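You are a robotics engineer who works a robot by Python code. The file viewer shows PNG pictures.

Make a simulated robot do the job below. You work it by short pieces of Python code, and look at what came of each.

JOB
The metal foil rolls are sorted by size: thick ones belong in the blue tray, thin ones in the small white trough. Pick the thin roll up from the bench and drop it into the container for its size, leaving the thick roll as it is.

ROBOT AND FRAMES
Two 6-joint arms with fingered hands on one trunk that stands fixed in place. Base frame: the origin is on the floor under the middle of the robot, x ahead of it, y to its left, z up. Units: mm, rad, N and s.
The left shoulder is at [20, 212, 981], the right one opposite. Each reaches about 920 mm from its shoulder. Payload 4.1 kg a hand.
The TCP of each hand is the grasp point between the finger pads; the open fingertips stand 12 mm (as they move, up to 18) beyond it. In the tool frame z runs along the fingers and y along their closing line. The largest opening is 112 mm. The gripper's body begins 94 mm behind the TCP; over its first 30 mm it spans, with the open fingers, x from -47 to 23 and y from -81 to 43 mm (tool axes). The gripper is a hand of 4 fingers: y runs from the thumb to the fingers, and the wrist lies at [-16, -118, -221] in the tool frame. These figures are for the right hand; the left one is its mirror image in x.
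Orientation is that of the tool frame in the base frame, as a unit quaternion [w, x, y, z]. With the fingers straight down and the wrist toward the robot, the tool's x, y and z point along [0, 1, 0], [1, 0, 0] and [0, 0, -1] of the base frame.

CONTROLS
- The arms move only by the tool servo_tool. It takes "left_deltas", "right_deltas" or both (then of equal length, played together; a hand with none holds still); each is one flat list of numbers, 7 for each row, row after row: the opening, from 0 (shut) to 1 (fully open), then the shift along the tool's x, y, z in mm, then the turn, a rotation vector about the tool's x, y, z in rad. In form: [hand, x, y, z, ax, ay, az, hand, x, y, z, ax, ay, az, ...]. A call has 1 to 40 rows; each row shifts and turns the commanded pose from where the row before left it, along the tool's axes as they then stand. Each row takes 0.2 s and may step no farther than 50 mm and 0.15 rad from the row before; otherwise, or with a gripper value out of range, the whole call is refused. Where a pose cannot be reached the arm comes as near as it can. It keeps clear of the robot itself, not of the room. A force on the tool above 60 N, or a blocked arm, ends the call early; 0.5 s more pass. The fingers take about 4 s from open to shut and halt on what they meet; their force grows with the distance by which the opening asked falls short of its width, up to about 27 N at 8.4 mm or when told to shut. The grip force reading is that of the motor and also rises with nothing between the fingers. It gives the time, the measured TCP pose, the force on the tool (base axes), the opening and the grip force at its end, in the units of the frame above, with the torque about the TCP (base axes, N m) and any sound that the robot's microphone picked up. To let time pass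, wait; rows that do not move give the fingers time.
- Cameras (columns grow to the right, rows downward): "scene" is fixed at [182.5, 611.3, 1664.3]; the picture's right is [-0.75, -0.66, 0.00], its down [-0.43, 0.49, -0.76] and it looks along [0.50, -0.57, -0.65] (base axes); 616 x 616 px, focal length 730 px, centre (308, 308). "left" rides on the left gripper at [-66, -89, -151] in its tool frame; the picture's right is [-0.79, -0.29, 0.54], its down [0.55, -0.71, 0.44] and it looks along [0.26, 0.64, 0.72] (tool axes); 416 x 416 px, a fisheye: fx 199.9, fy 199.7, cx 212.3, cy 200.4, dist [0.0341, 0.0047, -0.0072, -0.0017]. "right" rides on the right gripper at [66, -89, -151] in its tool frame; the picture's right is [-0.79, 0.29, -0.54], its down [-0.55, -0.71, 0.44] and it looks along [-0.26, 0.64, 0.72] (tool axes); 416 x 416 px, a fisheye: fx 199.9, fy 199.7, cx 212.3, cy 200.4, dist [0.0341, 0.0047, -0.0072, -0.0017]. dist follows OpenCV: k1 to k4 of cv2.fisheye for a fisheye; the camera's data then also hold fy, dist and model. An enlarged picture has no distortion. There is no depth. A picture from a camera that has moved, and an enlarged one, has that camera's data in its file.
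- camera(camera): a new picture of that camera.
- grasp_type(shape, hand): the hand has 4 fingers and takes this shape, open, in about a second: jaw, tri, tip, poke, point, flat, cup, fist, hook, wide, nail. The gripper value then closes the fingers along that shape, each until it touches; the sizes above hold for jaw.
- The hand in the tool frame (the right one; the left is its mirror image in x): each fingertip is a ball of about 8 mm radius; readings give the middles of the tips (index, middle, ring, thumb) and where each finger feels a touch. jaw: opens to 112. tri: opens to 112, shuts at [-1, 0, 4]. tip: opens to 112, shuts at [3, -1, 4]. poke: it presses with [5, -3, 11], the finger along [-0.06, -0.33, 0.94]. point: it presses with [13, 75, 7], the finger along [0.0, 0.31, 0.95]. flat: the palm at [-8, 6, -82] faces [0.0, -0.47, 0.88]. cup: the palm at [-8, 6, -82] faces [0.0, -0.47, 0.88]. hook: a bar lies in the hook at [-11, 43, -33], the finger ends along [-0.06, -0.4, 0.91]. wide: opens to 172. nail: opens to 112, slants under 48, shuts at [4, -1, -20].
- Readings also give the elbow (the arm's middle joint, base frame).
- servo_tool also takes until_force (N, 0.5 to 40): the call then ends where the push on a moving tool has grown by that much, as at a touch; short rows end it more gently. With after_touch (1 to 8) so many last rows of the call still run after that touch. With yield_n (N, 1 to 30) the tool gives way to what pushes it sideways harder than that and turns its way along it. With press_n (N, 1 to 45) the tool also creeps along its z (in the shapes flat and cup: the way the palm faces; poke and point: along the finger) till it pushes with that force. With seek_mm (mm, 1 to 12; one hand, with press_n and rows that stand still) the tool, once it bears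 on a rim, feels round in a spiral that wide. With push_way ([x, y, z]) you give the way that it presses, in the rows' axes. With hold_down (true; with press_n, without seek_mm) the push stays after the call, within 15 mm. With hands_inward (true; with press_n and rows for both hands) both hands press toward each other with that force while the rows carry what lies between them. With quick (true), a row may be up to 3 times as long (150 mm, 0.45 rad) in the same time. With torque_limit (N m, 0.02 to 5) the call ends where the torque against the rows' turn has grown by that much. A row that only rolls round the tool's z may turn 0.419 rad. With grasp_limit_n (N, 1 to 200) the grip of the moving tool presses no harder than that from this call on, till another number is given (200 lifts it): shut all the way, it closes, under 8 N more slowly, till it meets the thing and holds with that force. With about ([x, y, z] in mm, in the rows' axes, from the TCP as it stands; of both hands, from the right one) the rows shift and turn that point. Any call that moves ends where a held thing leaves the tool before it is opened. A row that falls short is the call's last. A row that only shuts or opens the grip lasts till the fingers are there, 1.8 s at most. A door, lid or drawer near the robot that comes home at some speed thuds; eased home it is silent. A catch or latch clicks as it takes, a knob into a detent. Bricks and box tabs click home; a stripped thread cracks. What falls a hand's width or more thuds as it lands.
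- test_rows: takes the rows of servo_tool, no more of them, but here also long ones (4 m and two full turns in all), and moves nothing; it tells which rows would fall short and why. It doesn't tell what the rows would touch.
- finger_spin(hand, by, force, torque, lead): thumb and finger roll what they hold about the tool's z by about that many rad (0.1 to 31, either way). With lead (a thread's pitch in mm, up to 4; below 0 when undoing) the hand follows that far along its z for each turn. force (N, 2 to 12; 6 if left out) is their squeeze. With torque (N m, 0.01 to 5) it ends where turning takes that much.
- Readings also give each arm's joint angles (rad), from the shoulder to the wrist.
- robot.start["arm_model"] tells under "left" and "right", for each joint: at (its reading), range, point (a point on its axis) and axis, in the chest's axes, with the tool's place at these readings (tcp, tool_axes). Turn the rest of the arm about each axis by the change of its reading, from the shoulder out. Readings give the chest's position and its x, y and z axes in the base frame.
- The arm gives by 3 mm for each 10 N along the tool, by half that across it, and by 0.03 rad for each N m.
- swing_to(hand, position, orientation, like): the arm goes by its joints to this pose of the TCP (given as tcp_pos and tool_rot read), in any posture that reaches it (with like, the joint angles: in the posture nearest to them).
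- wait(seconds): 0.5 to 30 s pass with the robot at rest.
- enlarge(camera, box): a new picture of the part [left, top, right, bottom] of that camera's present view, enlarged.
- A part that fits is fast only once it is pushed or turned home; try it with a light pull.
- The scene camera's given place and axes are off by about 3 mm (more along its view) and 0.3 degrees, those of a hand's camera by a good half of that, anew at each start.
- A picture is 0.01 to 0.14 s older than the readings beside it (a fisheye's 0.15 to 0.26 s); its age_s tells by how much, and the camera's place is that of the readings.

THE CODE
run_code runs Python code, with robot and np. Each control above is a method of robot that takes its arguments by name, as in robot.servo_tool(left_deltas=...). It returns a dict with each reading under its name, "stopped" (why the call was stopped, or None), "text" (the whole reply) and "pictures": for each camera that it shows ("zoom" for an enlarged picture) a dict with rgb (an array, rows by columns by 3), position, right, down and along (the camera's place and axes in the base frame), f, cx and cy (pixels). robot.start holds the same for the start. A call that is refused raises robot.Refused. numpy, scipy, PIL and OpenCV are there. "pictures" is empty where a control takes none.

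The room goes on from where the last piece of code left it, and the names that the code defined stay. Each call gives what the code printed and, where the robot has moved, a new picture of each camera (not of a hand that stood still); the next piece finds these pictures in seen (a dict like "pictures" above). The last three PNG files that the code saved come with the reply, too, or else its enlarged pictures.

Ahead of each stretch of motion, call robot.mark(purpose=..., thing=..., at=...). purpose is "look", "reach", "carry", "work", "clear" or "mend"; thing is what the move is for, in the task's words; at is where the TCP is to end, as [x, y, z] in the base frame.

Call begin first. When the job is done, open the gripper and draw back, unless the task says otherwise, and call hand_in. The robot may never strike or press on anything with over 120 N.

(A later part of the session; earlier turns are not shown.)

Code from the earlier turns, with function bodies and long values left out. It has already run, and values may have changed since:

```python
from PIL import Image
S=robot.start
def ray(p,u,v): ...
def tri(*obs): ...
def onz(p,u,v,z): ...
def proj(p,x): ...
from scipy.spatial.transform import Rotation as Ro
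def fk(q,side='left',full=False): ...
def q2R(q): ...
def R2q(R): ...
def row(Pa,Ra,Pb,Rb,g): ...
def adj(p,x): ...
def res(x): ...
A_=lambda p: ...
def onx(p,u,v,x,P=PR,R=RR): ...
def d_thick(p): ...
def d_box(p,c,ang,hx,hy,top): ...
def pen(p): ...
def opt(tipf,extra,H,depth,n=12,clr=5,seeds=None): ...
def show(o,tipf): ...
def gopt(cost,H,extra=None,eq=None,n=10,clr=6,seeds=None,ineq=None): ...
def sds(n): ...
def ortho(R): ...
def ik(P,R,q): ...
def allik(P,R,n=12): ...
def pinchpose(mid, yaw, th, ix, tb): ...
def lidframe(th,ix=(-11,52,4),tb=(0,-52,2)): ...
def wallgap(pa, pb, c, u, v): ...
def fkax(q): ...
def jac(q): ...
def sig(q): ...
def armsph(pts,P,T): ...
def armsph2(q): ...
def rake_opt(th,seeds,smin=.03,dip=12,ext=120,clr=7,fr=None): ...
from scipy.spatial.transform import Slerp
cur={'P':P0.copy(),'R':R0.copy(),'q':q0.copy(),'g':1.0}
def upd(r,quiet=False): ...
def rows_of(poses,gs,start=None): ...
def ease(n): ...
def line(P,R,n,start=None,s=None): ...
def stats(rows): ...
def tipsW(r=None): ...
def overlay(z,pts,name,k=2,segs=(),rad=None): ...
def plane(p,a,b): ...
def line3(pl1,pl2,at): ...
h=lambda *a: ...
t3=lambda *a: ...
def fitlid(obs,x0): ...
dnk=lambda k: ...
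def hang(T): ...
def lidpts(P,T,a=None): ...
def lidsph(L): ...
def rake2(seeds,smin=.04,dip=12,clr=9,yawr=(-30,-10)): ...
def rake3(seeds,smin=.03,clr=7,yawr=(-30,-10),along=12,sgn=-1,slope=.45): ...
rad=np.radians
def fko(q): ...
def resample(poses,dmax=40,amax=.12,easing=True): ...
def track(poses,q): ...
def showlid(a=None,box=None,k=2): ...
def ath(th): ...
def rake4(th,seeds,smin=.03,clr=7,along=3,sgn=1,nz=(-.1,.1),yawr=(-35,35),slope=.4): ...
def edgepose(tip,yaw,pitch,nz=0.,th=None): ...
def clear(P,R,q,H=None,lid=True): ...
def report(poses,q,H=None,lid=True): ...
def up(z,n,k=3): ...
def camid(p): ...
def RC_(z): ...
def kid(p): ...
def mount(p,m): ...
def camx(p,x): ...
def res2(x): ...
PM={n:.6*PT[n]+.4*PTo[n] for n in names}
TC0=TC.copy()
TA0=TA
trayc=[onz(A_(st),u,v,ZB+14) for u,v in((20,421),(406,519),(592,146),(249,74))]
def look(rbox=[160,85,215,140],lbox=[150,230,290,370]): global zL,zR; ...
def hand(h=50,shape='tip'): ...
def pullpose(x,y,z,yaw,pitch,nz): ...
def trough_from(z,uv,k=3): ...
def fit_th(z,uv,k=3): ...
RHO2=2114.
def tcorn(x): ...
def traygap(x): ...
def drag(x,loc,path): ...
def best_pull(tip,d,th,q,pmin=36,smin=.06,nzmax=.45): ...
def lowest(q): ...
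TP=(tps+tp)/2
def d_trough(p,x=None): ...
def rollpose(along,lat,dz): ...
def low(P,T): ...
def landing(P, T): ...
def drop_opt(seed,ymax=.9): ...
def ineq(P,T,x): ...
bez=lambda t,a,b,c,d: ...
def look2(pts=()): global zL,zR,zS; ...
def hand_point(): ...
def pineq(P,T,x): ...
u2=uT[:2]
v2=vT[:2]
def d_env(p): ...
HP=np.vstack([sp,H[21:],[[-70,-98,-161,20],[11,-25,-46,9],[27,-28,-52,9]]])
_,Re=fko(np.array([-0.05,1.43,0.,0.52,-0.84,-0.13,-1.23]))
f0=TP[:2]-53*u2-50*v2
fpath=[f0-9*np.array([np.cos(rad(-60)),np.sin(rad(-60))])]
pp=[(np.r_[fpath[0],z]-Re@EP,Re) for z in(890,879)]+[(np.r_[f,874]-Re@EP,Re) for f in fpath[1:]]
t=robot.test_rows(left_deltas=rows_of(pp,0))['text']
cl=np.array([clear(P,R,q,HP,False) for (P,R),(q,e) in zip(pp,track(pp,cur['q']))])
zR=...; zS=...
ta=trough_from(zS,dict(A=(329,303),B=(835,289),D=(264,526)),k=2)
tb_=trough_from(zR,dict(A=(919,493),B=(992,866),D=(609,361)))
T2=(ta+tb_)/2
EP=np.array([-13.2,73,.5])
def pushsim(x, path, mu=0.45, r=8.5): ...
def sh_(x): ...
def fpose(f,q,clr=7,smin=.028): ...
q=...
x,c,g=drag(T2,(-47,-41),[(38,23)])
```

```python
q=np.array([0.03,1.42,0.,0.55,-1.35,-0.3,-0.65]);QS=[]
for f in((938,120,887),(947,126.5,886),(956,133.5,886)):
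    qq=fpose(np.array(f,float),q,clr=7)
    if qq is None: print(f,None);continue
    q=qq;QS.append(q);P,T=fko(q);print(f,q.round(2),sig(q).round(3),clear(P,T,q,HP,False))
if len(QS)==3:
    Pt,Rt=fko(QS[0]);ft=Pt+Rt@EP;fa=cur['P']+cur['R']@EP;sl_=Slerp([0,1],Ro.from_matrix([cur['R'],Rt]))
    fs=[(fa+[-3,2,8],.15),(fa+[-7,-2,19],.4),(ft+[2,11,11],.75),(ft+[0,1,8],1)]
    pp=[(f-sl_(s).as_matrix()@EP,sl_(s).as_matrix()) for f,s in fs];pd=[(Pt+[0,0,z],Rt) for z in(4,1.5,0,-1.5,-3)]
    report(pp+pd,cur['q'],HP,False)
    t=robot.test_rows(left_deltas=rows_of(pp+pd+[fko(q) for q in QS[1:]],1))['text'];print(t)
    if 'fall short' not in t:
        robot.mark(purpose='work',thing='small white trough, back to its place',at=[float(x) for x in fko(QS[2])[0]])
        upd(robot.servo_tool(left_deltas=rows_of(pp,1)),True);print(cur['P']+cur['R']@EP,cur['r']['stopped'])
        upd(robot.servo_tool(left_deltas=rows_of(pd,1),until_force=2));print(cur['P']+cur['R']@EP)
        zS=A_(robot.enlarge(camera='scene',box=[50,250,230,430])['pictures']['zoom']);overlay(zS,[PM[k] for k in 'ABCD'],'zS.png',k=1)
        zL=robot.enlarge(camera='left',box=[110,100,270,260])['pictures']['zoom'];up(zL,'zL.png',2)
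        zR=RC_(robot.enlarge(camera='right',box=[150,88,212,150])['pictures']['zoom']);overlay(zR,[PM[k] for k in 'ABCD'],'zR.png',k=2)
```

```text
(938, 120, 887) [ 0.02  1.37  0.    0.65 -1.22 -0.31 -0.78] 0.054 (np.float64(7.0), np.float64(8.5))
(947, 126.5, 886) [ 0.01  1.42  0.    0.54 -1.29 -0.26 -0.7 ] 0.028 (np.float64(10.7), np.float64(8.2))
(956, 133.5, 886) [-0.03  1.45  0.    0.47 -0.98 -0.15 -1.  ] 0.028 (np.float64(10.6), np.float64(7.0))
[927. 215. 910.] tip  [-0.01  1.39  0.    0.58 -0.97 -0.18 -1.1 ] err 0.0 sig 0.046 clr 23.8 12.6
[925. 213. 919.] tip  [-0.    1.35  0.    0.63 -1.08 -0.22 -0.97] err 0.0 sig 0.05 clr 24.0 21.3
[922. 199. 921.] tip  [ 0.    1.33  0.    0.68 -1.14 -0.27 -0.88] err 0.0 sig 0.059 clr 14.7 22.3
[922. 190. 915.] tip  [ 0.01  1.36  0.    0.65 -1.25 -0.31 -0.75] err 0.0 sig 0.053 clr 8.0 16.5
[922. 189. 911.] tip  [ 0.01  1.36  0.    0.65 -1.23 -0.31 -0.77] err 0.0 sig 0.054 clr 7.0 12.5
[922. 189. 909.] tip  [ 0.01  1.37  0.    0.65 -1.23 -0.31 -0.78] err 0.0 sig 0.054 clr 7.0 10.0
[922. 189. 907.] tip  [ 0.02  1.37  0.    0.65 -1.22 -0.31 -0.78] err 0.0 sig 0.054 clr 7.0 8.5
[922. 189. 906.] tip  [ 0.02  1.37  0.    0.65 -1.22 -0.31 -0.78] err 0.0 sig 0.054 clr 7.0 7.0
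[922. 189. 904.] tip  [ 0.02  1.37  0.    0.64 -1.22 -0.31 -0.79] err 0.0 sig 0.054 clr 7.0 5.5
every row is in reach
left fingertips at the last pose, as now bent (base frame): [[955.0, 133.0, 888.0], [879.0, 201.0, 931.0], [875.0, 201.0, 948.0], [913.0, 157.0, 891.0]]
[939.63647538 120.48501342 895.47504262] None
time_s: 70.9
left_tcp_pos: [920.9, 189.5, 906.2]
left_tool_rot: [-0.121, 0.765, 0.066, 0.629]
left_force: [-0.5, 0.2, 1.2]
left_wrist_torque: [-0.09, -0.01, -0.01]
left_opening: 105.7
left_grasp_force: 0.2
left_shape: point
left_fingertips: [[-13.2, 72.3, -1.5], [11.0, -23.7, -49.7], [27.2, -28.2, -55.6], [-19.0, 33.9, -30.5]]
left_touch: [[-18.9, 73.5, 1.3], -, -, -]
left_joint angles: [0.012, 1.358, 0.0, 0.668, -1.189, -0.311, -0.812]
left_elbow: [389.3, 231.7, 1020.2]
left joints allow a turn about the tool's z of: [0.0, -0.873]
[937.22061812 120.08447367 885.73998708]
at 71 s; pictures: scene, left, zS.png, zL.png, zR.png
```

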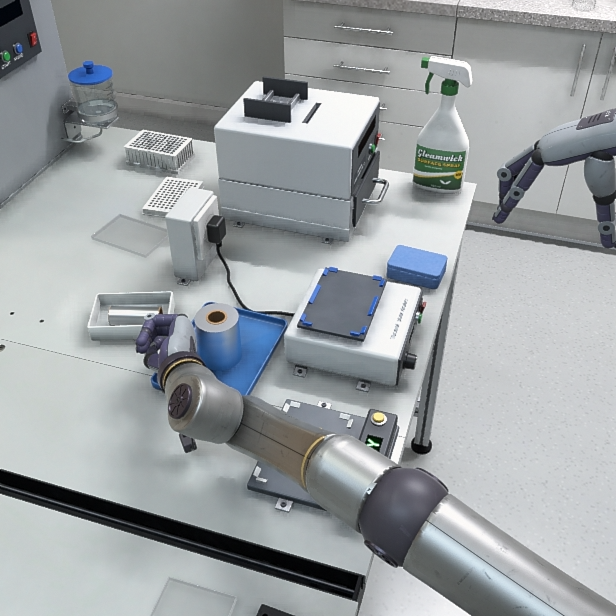

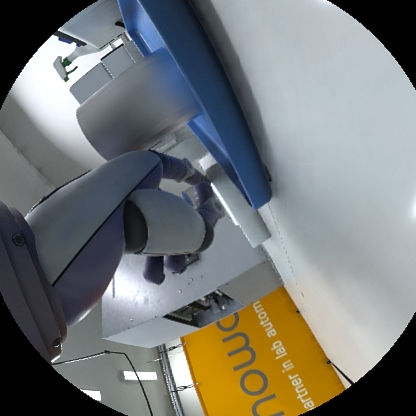

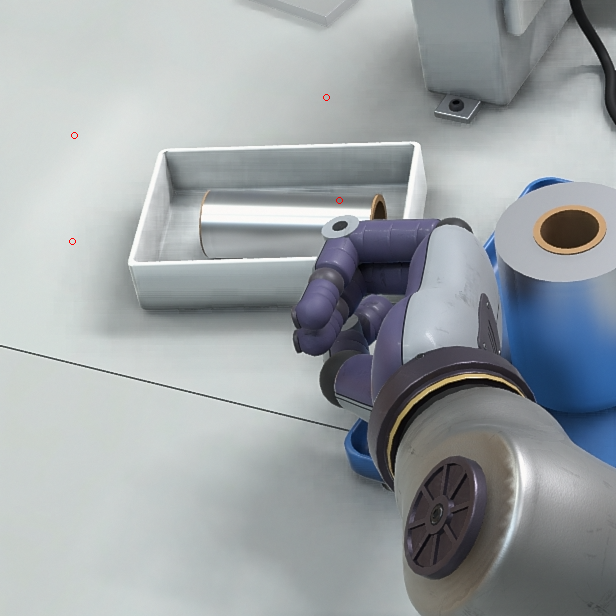

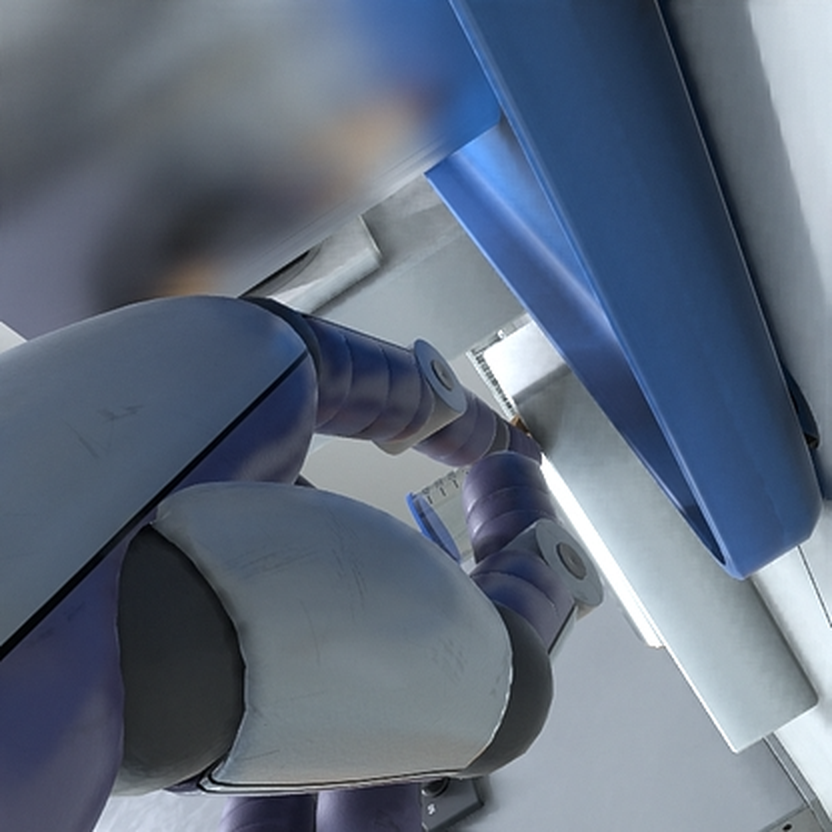

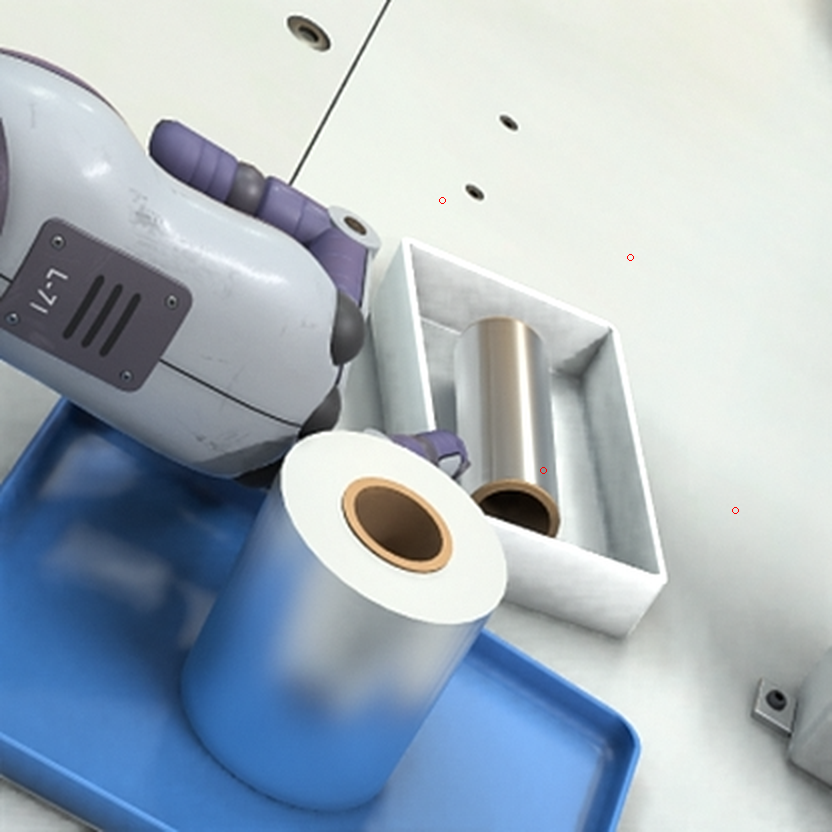

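```python
fa=cur['P']+cur['R']@EP;R3=fko(QS[2])[1];sl_=Slerp([0,.5,1],Ro.from_matrix([cur['R'],fko(QS[1])[1],R3]))
fe=np.array([955.5,133,fa[2]-.8])
pp=[]
for s in(.1,.3,.5,.7,.88,1):
    R=sl_(s).as_matrix();f=fa+(fe-fa)*s;f[2]=fe[2];pp.append((f-R@EP,R))
report(pp,cur['q'],HP,False)
t=robot.test_rows(left_deltas=rows_of(pp,1))['text'];print(t)
if 'fall short' not in t:
    upd(robot.servo_tool(left_deltas=rows_of(pp,1),until_force=7));print(cur['P']+cur['R']@EP)
    zS=A_(robot.enlarge(camera='scene',box=[50,250,230,430])['pictures']['zoom']);overlay(zS,[PM[k] for k in 'ABCD'],'zS.png',k=2)
```

```text
[922. 191. 906.] tip  [ 0.01  1.37  0.    0.64 -1.2  -0.3  -0.8 ] err 0.0 sig 0.054 clr 7.7 6.9
[925. 193. 906.] tip  [ 0.01  1.39  0.    0.6  -1.22 -0.28 -0.78] err 0.0 sig 0.045 clr 9.1 7.0
[927. 195. 906.] tip  [ 0.01  1.41  0.    0.56 -1.25 -0.26 -0.74] err 0.0 sig 0.033 clr 10.5 7.1
[928. 197. 907.] tip  [-0.01  1.42  0.    0.55 -1.11 -0.22 -0.88] err 0.0 sig 0.036 clr 10.2 6.7
[929. 198. 907.] tip  [-0.03  1.43  0.    0.52 -1.01 -0.18 -0.98] err 0.0 sig 0.035 clr 10.0 6.3
[930. 199. 908.] tip  [-0.04  1.45  0.    0.48 -0.95 -0.15 -1.04] err 0.0 sig 0.031 clr 9.9 5.9
every row is in reach
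left fingertips at the last pose, as now bent (base frame): [[953.0, 133.0, 884.0], [878.0, 201.0, 928.0], [874.0, 201.0, 945.0], [912.0, 157.0, 888.0]]
time_s: 72.8
left_tcp_pos: [929.2, 199.2, 908.1]
left_tool_rot: [-0.171, 0.749, 0.103, 0.632]
left_force: [-1.3, 0.3, 2.5]
left_wrist_torque: [-0.17, -0.04, -0.04]
left_opening: 0.2
left_grasp_force: 0.0
left_shape: point
left_fingertips: [[-13.1, 72.5, 0.1], [11.0, -23.7, -49.7], [27.2, -28.2, -55.6], [-19.0, 33.9, -30.5]]
left_touch: [[-18.4, 75.3, 0.7], -, -, -]
left_joint angles: [-0.042, 1.428, 0.0, 0.515, -0.887, -0.164, -1.091]
left_elbow: [393.7, 203.9, 1004.4]
left joints allow a turn about the tool's z of: [0.0, -0.524]
[954.31206438 133.0258179  885.87722236]
at 73 s; pictures: scene, left, zS.png
```

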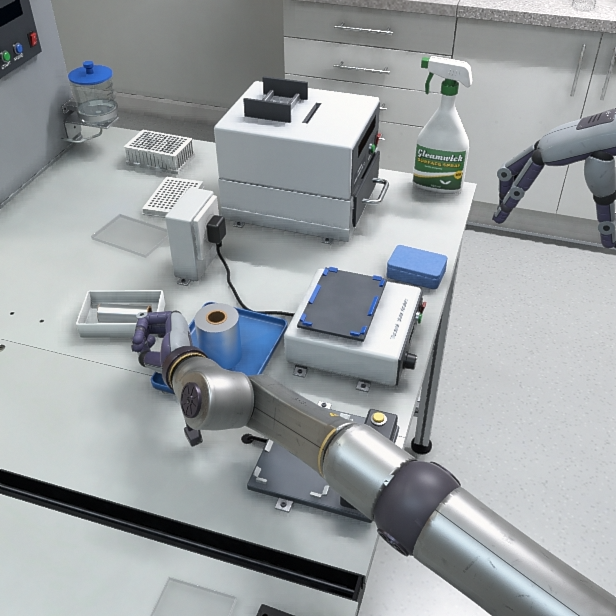

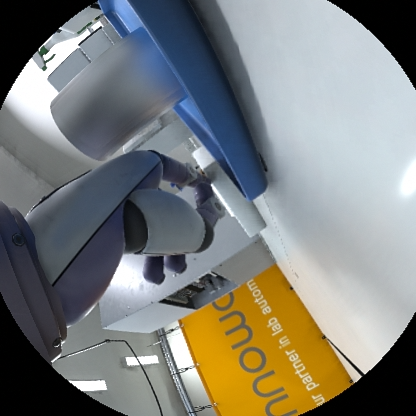

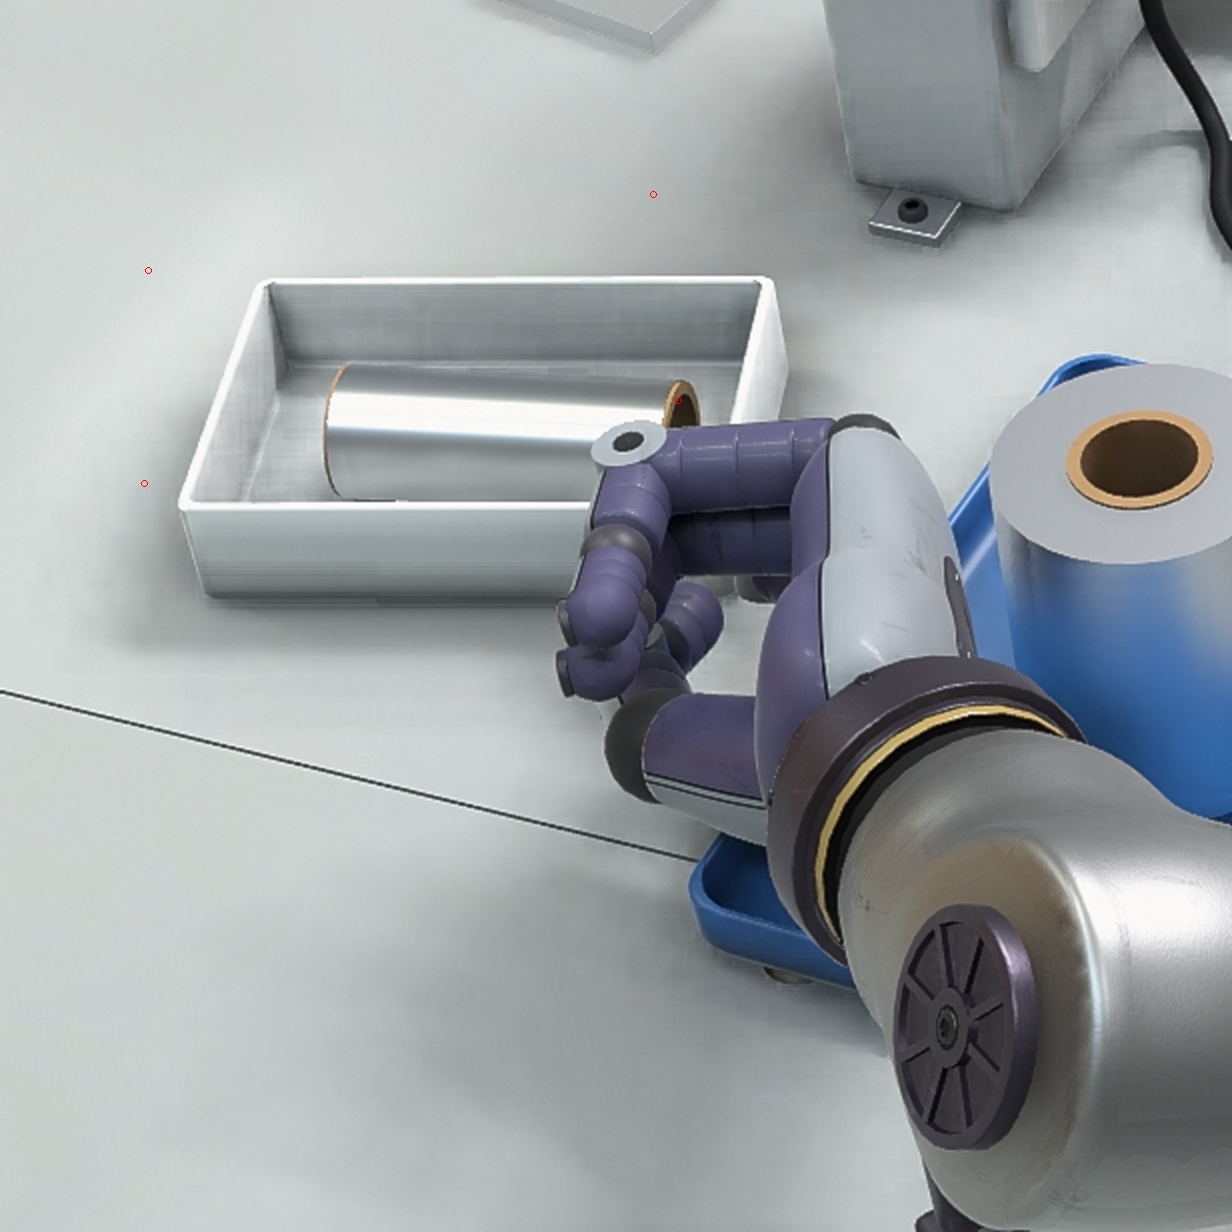

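```python
T3=trough_from(zS,dict(A=(266,283),B=(767,280),D=(186,503)),k=2)
_,Rk=pinchpose([0,0,0],rad(22),rad(48),[0,24,3.5],[0,-24,3.5])
fa=cur['P']+cur['R']@EP;fk0=np.array([845.3,174,878.]);sl_=Slerp([0,1],Ro.from_matrix([cur['R'],Rk]))
dense=[]
for t in np.linspace(0,1,60):
    s=np.clip((t-.1)/.85,0,1);R=sl_(s*s*(3-2*s)).as_matrix();dense.append((bez(t,fa,fa+[-4,8,38],fk0+[10,12,42],fk0)-R@EP,R))
p13=resample(dense,30,.12)
fs=[(845.3,174,869),(845.3,174,863),(843.6,179.5,862.5),(842,185,862.5),(840.2,190.5,862.5),(838.5,196,862.5),(837.1,200.5,862.5)]
p14=[(np.array(f)-Rk@EP,Rk) for f in fs]
report(p13+p14,cur['q'],HP[:18].tolist() and np.vstack([HP[:18],HP[20:]]),False)
t=robot.test_rows(left_deltas=rows_of(p13+p14,1))['text'];print(t)
cl=np.array([clear(P,R,q,np.vstack([HP[:18],HP[20:]]),False) for (P,R),(q,e) in zip(p13+p14,track(p13+p14,cur['q']))])
if 'fall short' not in t and cl.min()>3.5:
    robot.mark(purpose='mend',thing='blue tray with the thick roll, back to its place',at=[float(x) for x in p14[-1][0]])
    upd(robot.servo_tool(left_deltas=rows_of(p13,1)),True);print(cur['P']+cur['R']@EP,cur['r']['stopped'])
    upd(robot.servo_tool(left_deltas=rows_of(p14,1),until_force=10));print(cur['P']+cur['R']@EP)
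    zR=RC_(robot.enlarge(camera='right',box=[115,80,215,180])['pictures']['zoom']);overlay(zR,[PM[k] for k in 'ABCD']+[PM['thick']]+trayc,'zR.png',k=3)
```

```text
{'A': [1089.9, 139.7], 'B': [997.1, 58.3], 'D': [1037.2, 200.9]} centre [1016.7  129.6] yaw 41.1 res 0.9 | moved 30.8 turned -13.0
[926. 202. 917.] tip  [-0.05  1.38  0.    0.57 -0.79 -0.17 -1.18] err 0.0 sig 0.054 clr 11.8 14.4
[913. 211. 928.] tip  [-0.05  1.27  0.    0.74 -0.68 -0.17 -1.26] err 0.0 sig 0.078 clr 18.5 33.3
[898. 220. 931.] tip  [-0.04  1.18  0.    0.86 -0.86 -0.14 -1.01] err 0.0 sig 0.066 clr 26.2 42.5
[885. 228. 930.] tip  [ 0.01  1.13  0.    0.95 -1.3  -0.14 -0.51] err 0.0 sig 0.045 clr 32.7 46.2
[872. 235. 926.] tip  [ 0.09  1.11  0.    0.89 -2.1  -0.23  0.33] err 0.0 sig 0.032 clr 38.0 47.7
[858. 241. 920.] tip  [ 0.14  1.13  0.    0.74 -2.52 -0.41  0.82] err 0.0 sig 0.066 clr 42.3 46.8
[843. 246. 910.] tip  [ 0.16  1.15  0.    0.65 -2.66 -0.56  1.03] err 0.0 sig 0.077 clr 47.8 43.1
[830. 247. 896.] tip  [ 0.18  1.13  0.    0.71 -2.65 -0.57  1.05] err 0.0 sig 0.09 clr 50.8 33.9
[827. 245. 887.] tip  [ 0.18  1.11  0.    0.79 -2.59 -0.52  0.99] err 0.0 sig 0.095 clr 49.7 26.0
[827. 245. 878.] tip  [ 0.18  1.11  0.    0.81 -2.56 -0.49  0.95] err 0.0 sig 0.093 clr 49.7 18.1
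[827. 245. 872.] tip  [ 0.18  1.12  0.    0.83 -2.54 -0.48  0.93] err 0.0 sig 0.091 clr 49.7 12.1
[825. 251. 872.] tip  [ 0.19  1.11  0.    0.85 -2.52 -0.48  0.91] err 0.0 sig 0.092 clr 55.4 11.7
[823. 256. 872.] tip  [ 0.2   1.1   0.    0.86 -2.51 -0.48  0.89] err 0.0 sig 0.092 clr 61.1 12.8
[822. 262. 872.] tip  [ 0.2   1.09  0.    0.87 -2.49 -0.48  0.87] err 0.0 sig 0.093 clr 66.9 15.3
[820. 267. 872.] tip  [ 0.21  1.09  0.    0.89 -2.48 -0.48  0.85] err 0.0 sig 0.094 clr 72.6 18.8
[819. 272. 872.] tip  [ 0.22  1.08  0.    0.9  -2.47 -0.48  0.83] err 0.0 sig 0.094 clr 77.3 21.8
every row is in reach
left fingertips at the last pose, as now bent (base frame): [[838.0, 201.0, 862.0], [787.0, 284.0, 916.0], [793.0, 291.0, 931.0], [800.0, 227.0, 881.0]]
[847.60988545 174.00937849 876.36830498] None
time_s: 77.4
left_tcp_pos: [817.3, 271.2, 872.9]
left_tool_rot: [-0.07, 0.917, 0.177, 0.352]
left_force: [0.5, -0.2, 0.8]
left_wrist_torque: [-0.07, 0.01, 0.0]
left_opening: 0.2
left_grasp_force: 0.2
left_shape: point
left_fingertips: [[-12.4, 72.3, -1.0], [11.0, -23.7, -49.7], [27.2, -28.2, -55.6], [-19.0, 33.9, -30.5]]
left_touch: [[-14.1, 64.8, -5.5], -, -, -]
left_joint angles: [0.216, 1.066, 0.0, 0.92, -2.463, -0.468, 0.82]
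left_elbow: [352.1, 331.7, 1095.3]
left joints allow a turn about the tool's z of: [0.175, 0.0]
[835.77073171 199.9796476  863.41403805]
at 77 s; pictures: scene, left, zR.png
```

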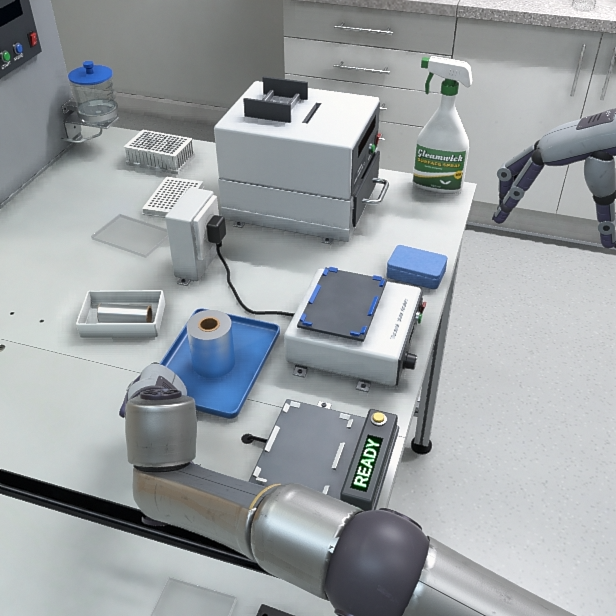

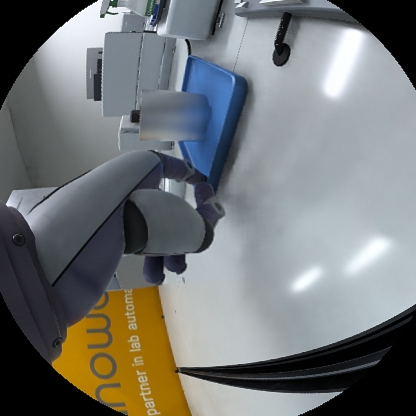

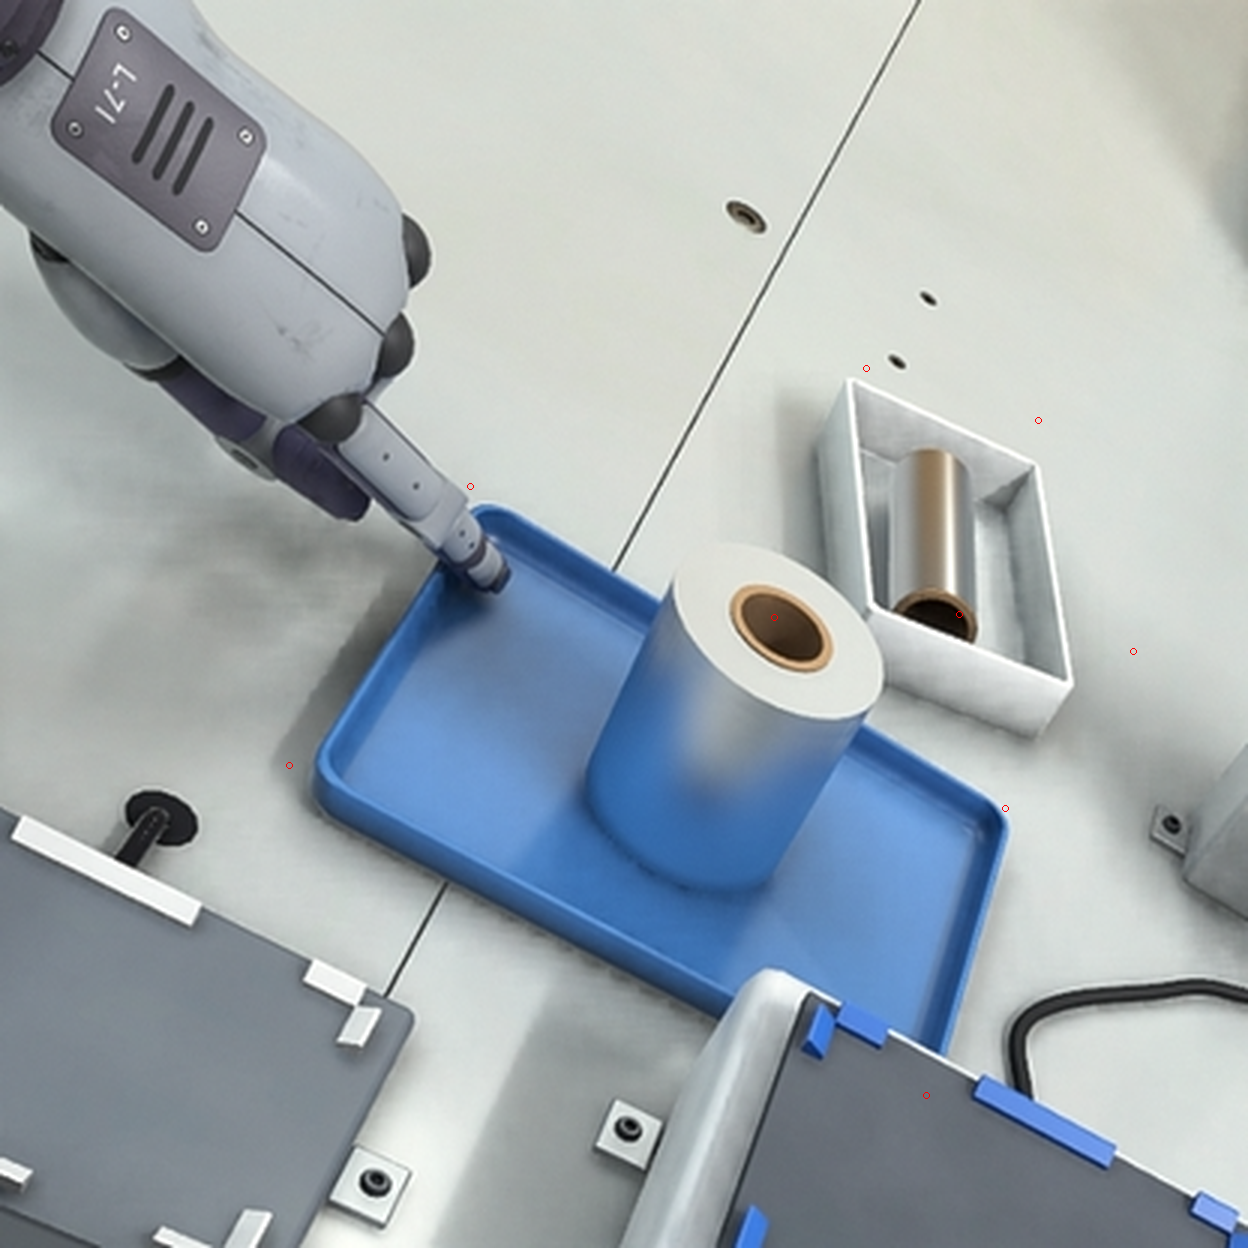

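```python
Pa,Ra=cur['P'].copy(),cur['R'].copy();Pz=np.array([735,290,1060.])
dense=[(bez(t,Pa,Pa+[2,-6,70],Pz+[35,-10,-50],Pz),Ra) for t in np.linspace(0,1,50)]
p15=resample(dense,40,.12);report(p15,cur['q'],HP,False)
t=robot.test_rows(left_deltas=rows_of(p15,1))['text'];print(t)
if 'fall short' not in t:
    robot.mark(purpose='clear',thing='blue tray',at=[float(x) for x in Pz])
    upd(robot.servo_tool(left_deltas=rows_of(p15,1)),True)
    if cur['P'][2]>1040: upd(robot.grasp_type(shape='jaw',hand='left'))
    fin=robot.camera(camera='scene')['pictures']['scene']
    Image.fromarray(np.hstack([S['pictures']['scene']['rgb'],fin['rgb']])).save('before_after.png')
    zS=A_(robot.enlarge(camera='scene',box=[55,230,295,470])['pictures']['zoom']);overlay(zS,[PM[k] for k in 'ABCD']+[PM['thick']]+trayc,'zS.png',k=2)
```

```text
[817. 270. 884.] tip  [ 0.21  1.06  0.    0.88 -2.51 -0.5   0.88] err 0.0 sig 0.099 clr 72.4 5.6
[814. 270. 908.] tip  [ 0.2   1.03  0.    0.86 -2.58 -0.53  0.96] err 0.0 sig 0.108 clr 71.7 26.9
[805. 271. 941.] tip  [ 0.19  0.97  0.    0.88 -2.62 -0.57  1.02] err 0.0 sig 0.12 clr 73.1 60.1
[791. 274. 973.] tip  [ 0.18  0.89  0.    0.93 -2.65 -0.59  1.05] err 0.0 sig 0.133 clr 81.7 92.6
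[ 774.  279. 1003.] tip  [ 0.18  0.81  0.    0.99 -2.67 -0.6   1.07] err 0.0 sig 0.146 clr 101.4 124.0
[ 755.  284. 1031.] tip  [ 0.18  0.74  0.    1.04 -2.69 -0.62  1.09] err 0.0 sig 0.159 clr 127.1 154.6
[ 741.  288. 1051.] tip  [ 0.18  0.68  0.    1.07 -2.7  -0.64  1.11] err 0.0 sig 0.168 clr 146.9 175.8
[ 735.  290. 1060.] tip  [ 0.18  0.66  0.    1.09 -2.71 -0.66  1.12] err 0.0 sig 0.172 clr 156.6 185.8
every row is in reach
left fingertips at the last pose, as now bent (base frame): [[752.0, 220.0, 1051.0], [702.0, 303.0, 1104.0], [708.0, 310.0, 1119.0], [715.0, 246.0, 1069.0]]
time_s: 80.4
left_tcp_pos: [732.9, 290.6, 1057.9]
left_tool_rot: [-0.07, 0.916, 0.176, 0.352]
left_force: [-0.3, 0.1, 0.7]
left_wrist_torque: [-0.02, 0.03, -0.03]
left_opening: 105.8
left_grasp_force: 0.0
left_shape: jaw
left_fingertips: [[-12.0, 62.5, 3.9], [11.3, 59.5, 5.3], [34.1, 59.8, 0.9], [-1.2, -59.0, 3.3]]
left_joint angles: [0.18, 0.649, 0.0, 1.103, -2.704, -0.648, 1.112]
left_elbow: [272.9, 348.3, 1223.2]
at 80 s; pictures: scene, left, before_after.png, zS.png
```

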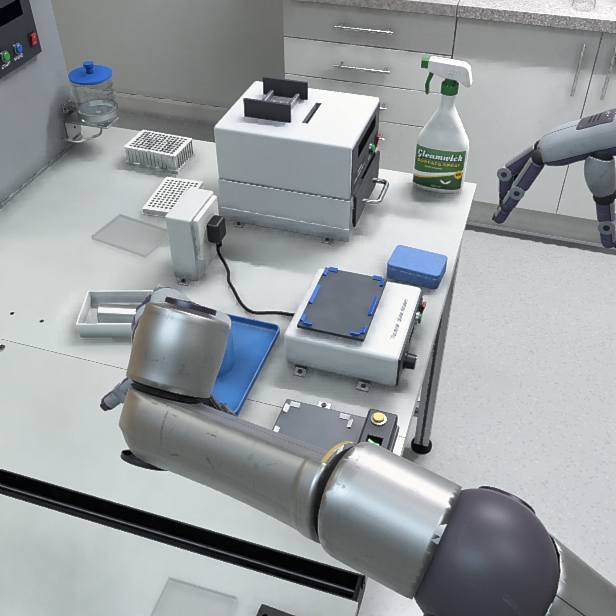

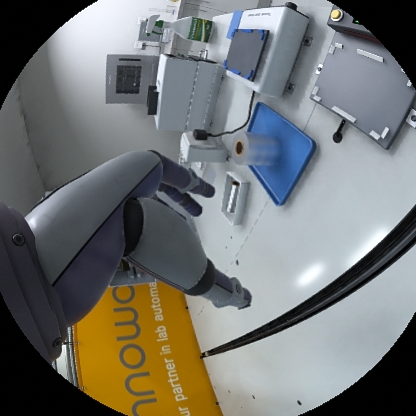

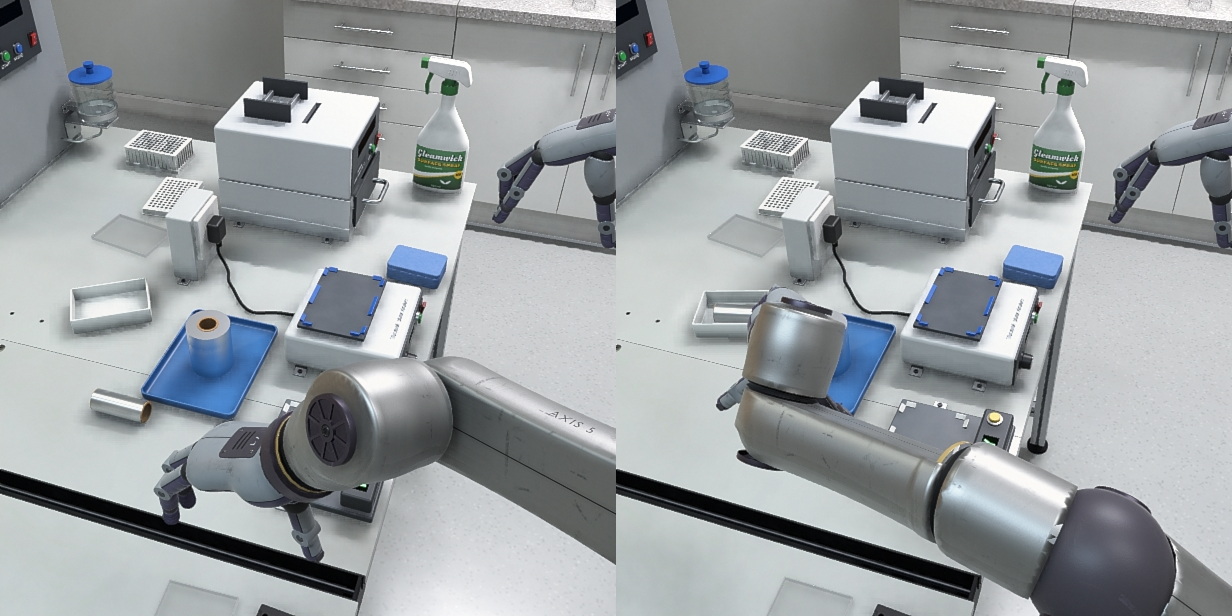

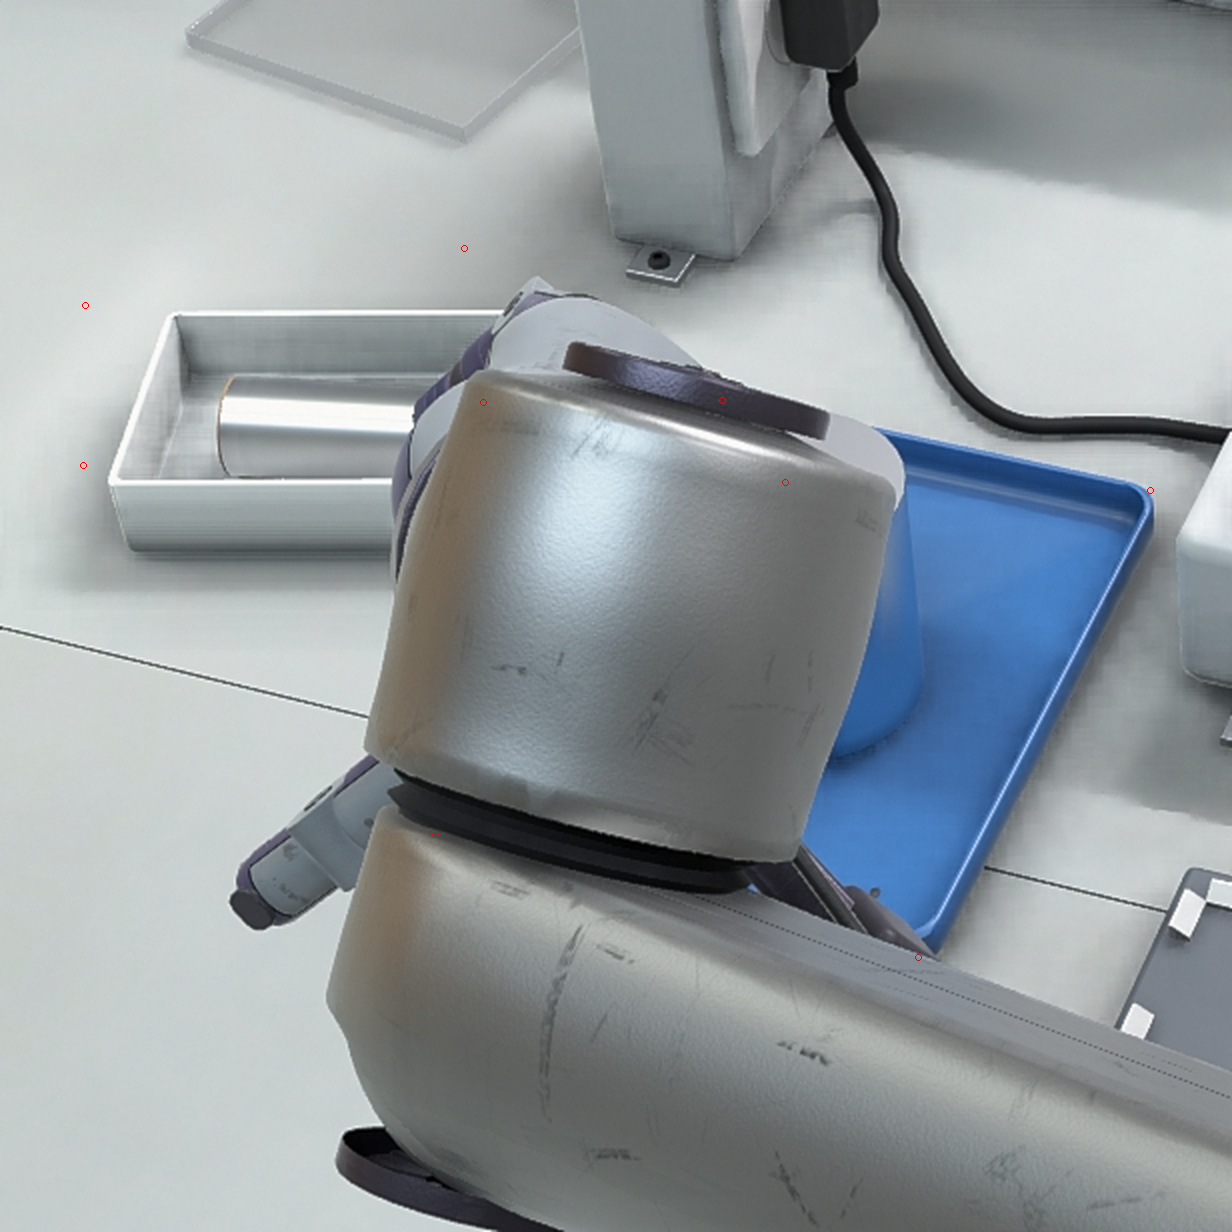

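```python
r = robot.enlarge(camera='right', box=[115,80,215,180])
print(r['text'][:600])
r2 = robot.camera(camera='left')
from PIL import Image
Image.fromarray(r['pictures']['zoom']['rgb']).save('/tmp/final_zoom.png')
Image.fromarray(r2['pictures']['left']['rgb']).resize((832,832)).save('/tmp/final_left.png')
r3 = robot.camera(camera='scene')
Image.fromarray(r3['pictures']['scene']['rgb']).save('/tmp/final_scene.png')
```

```text
3.27 times; it has an f, cx and cy of its own
at 80 s; pictures: final_zoom.png, final_left.png, final_scene.png
```

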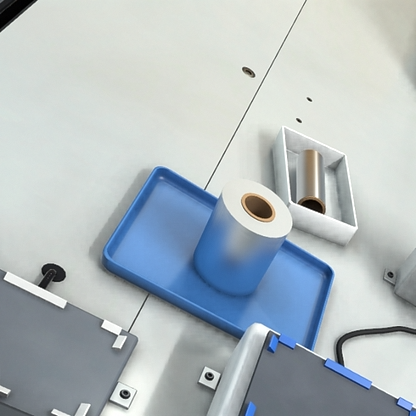

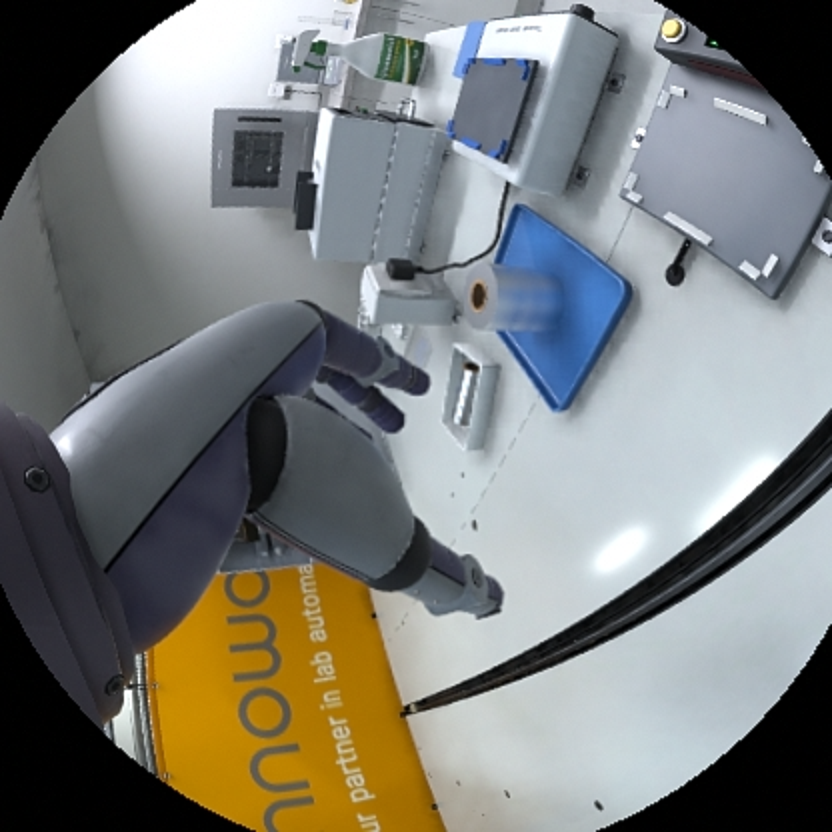

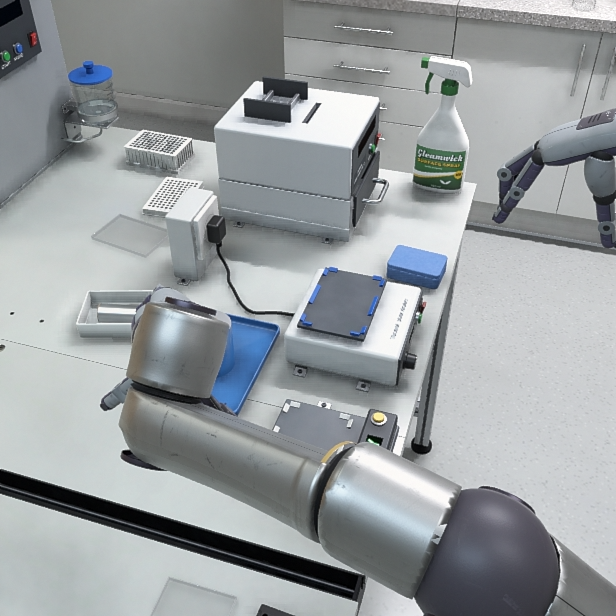

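Request:
hand_in()

```text
Handed in.
```

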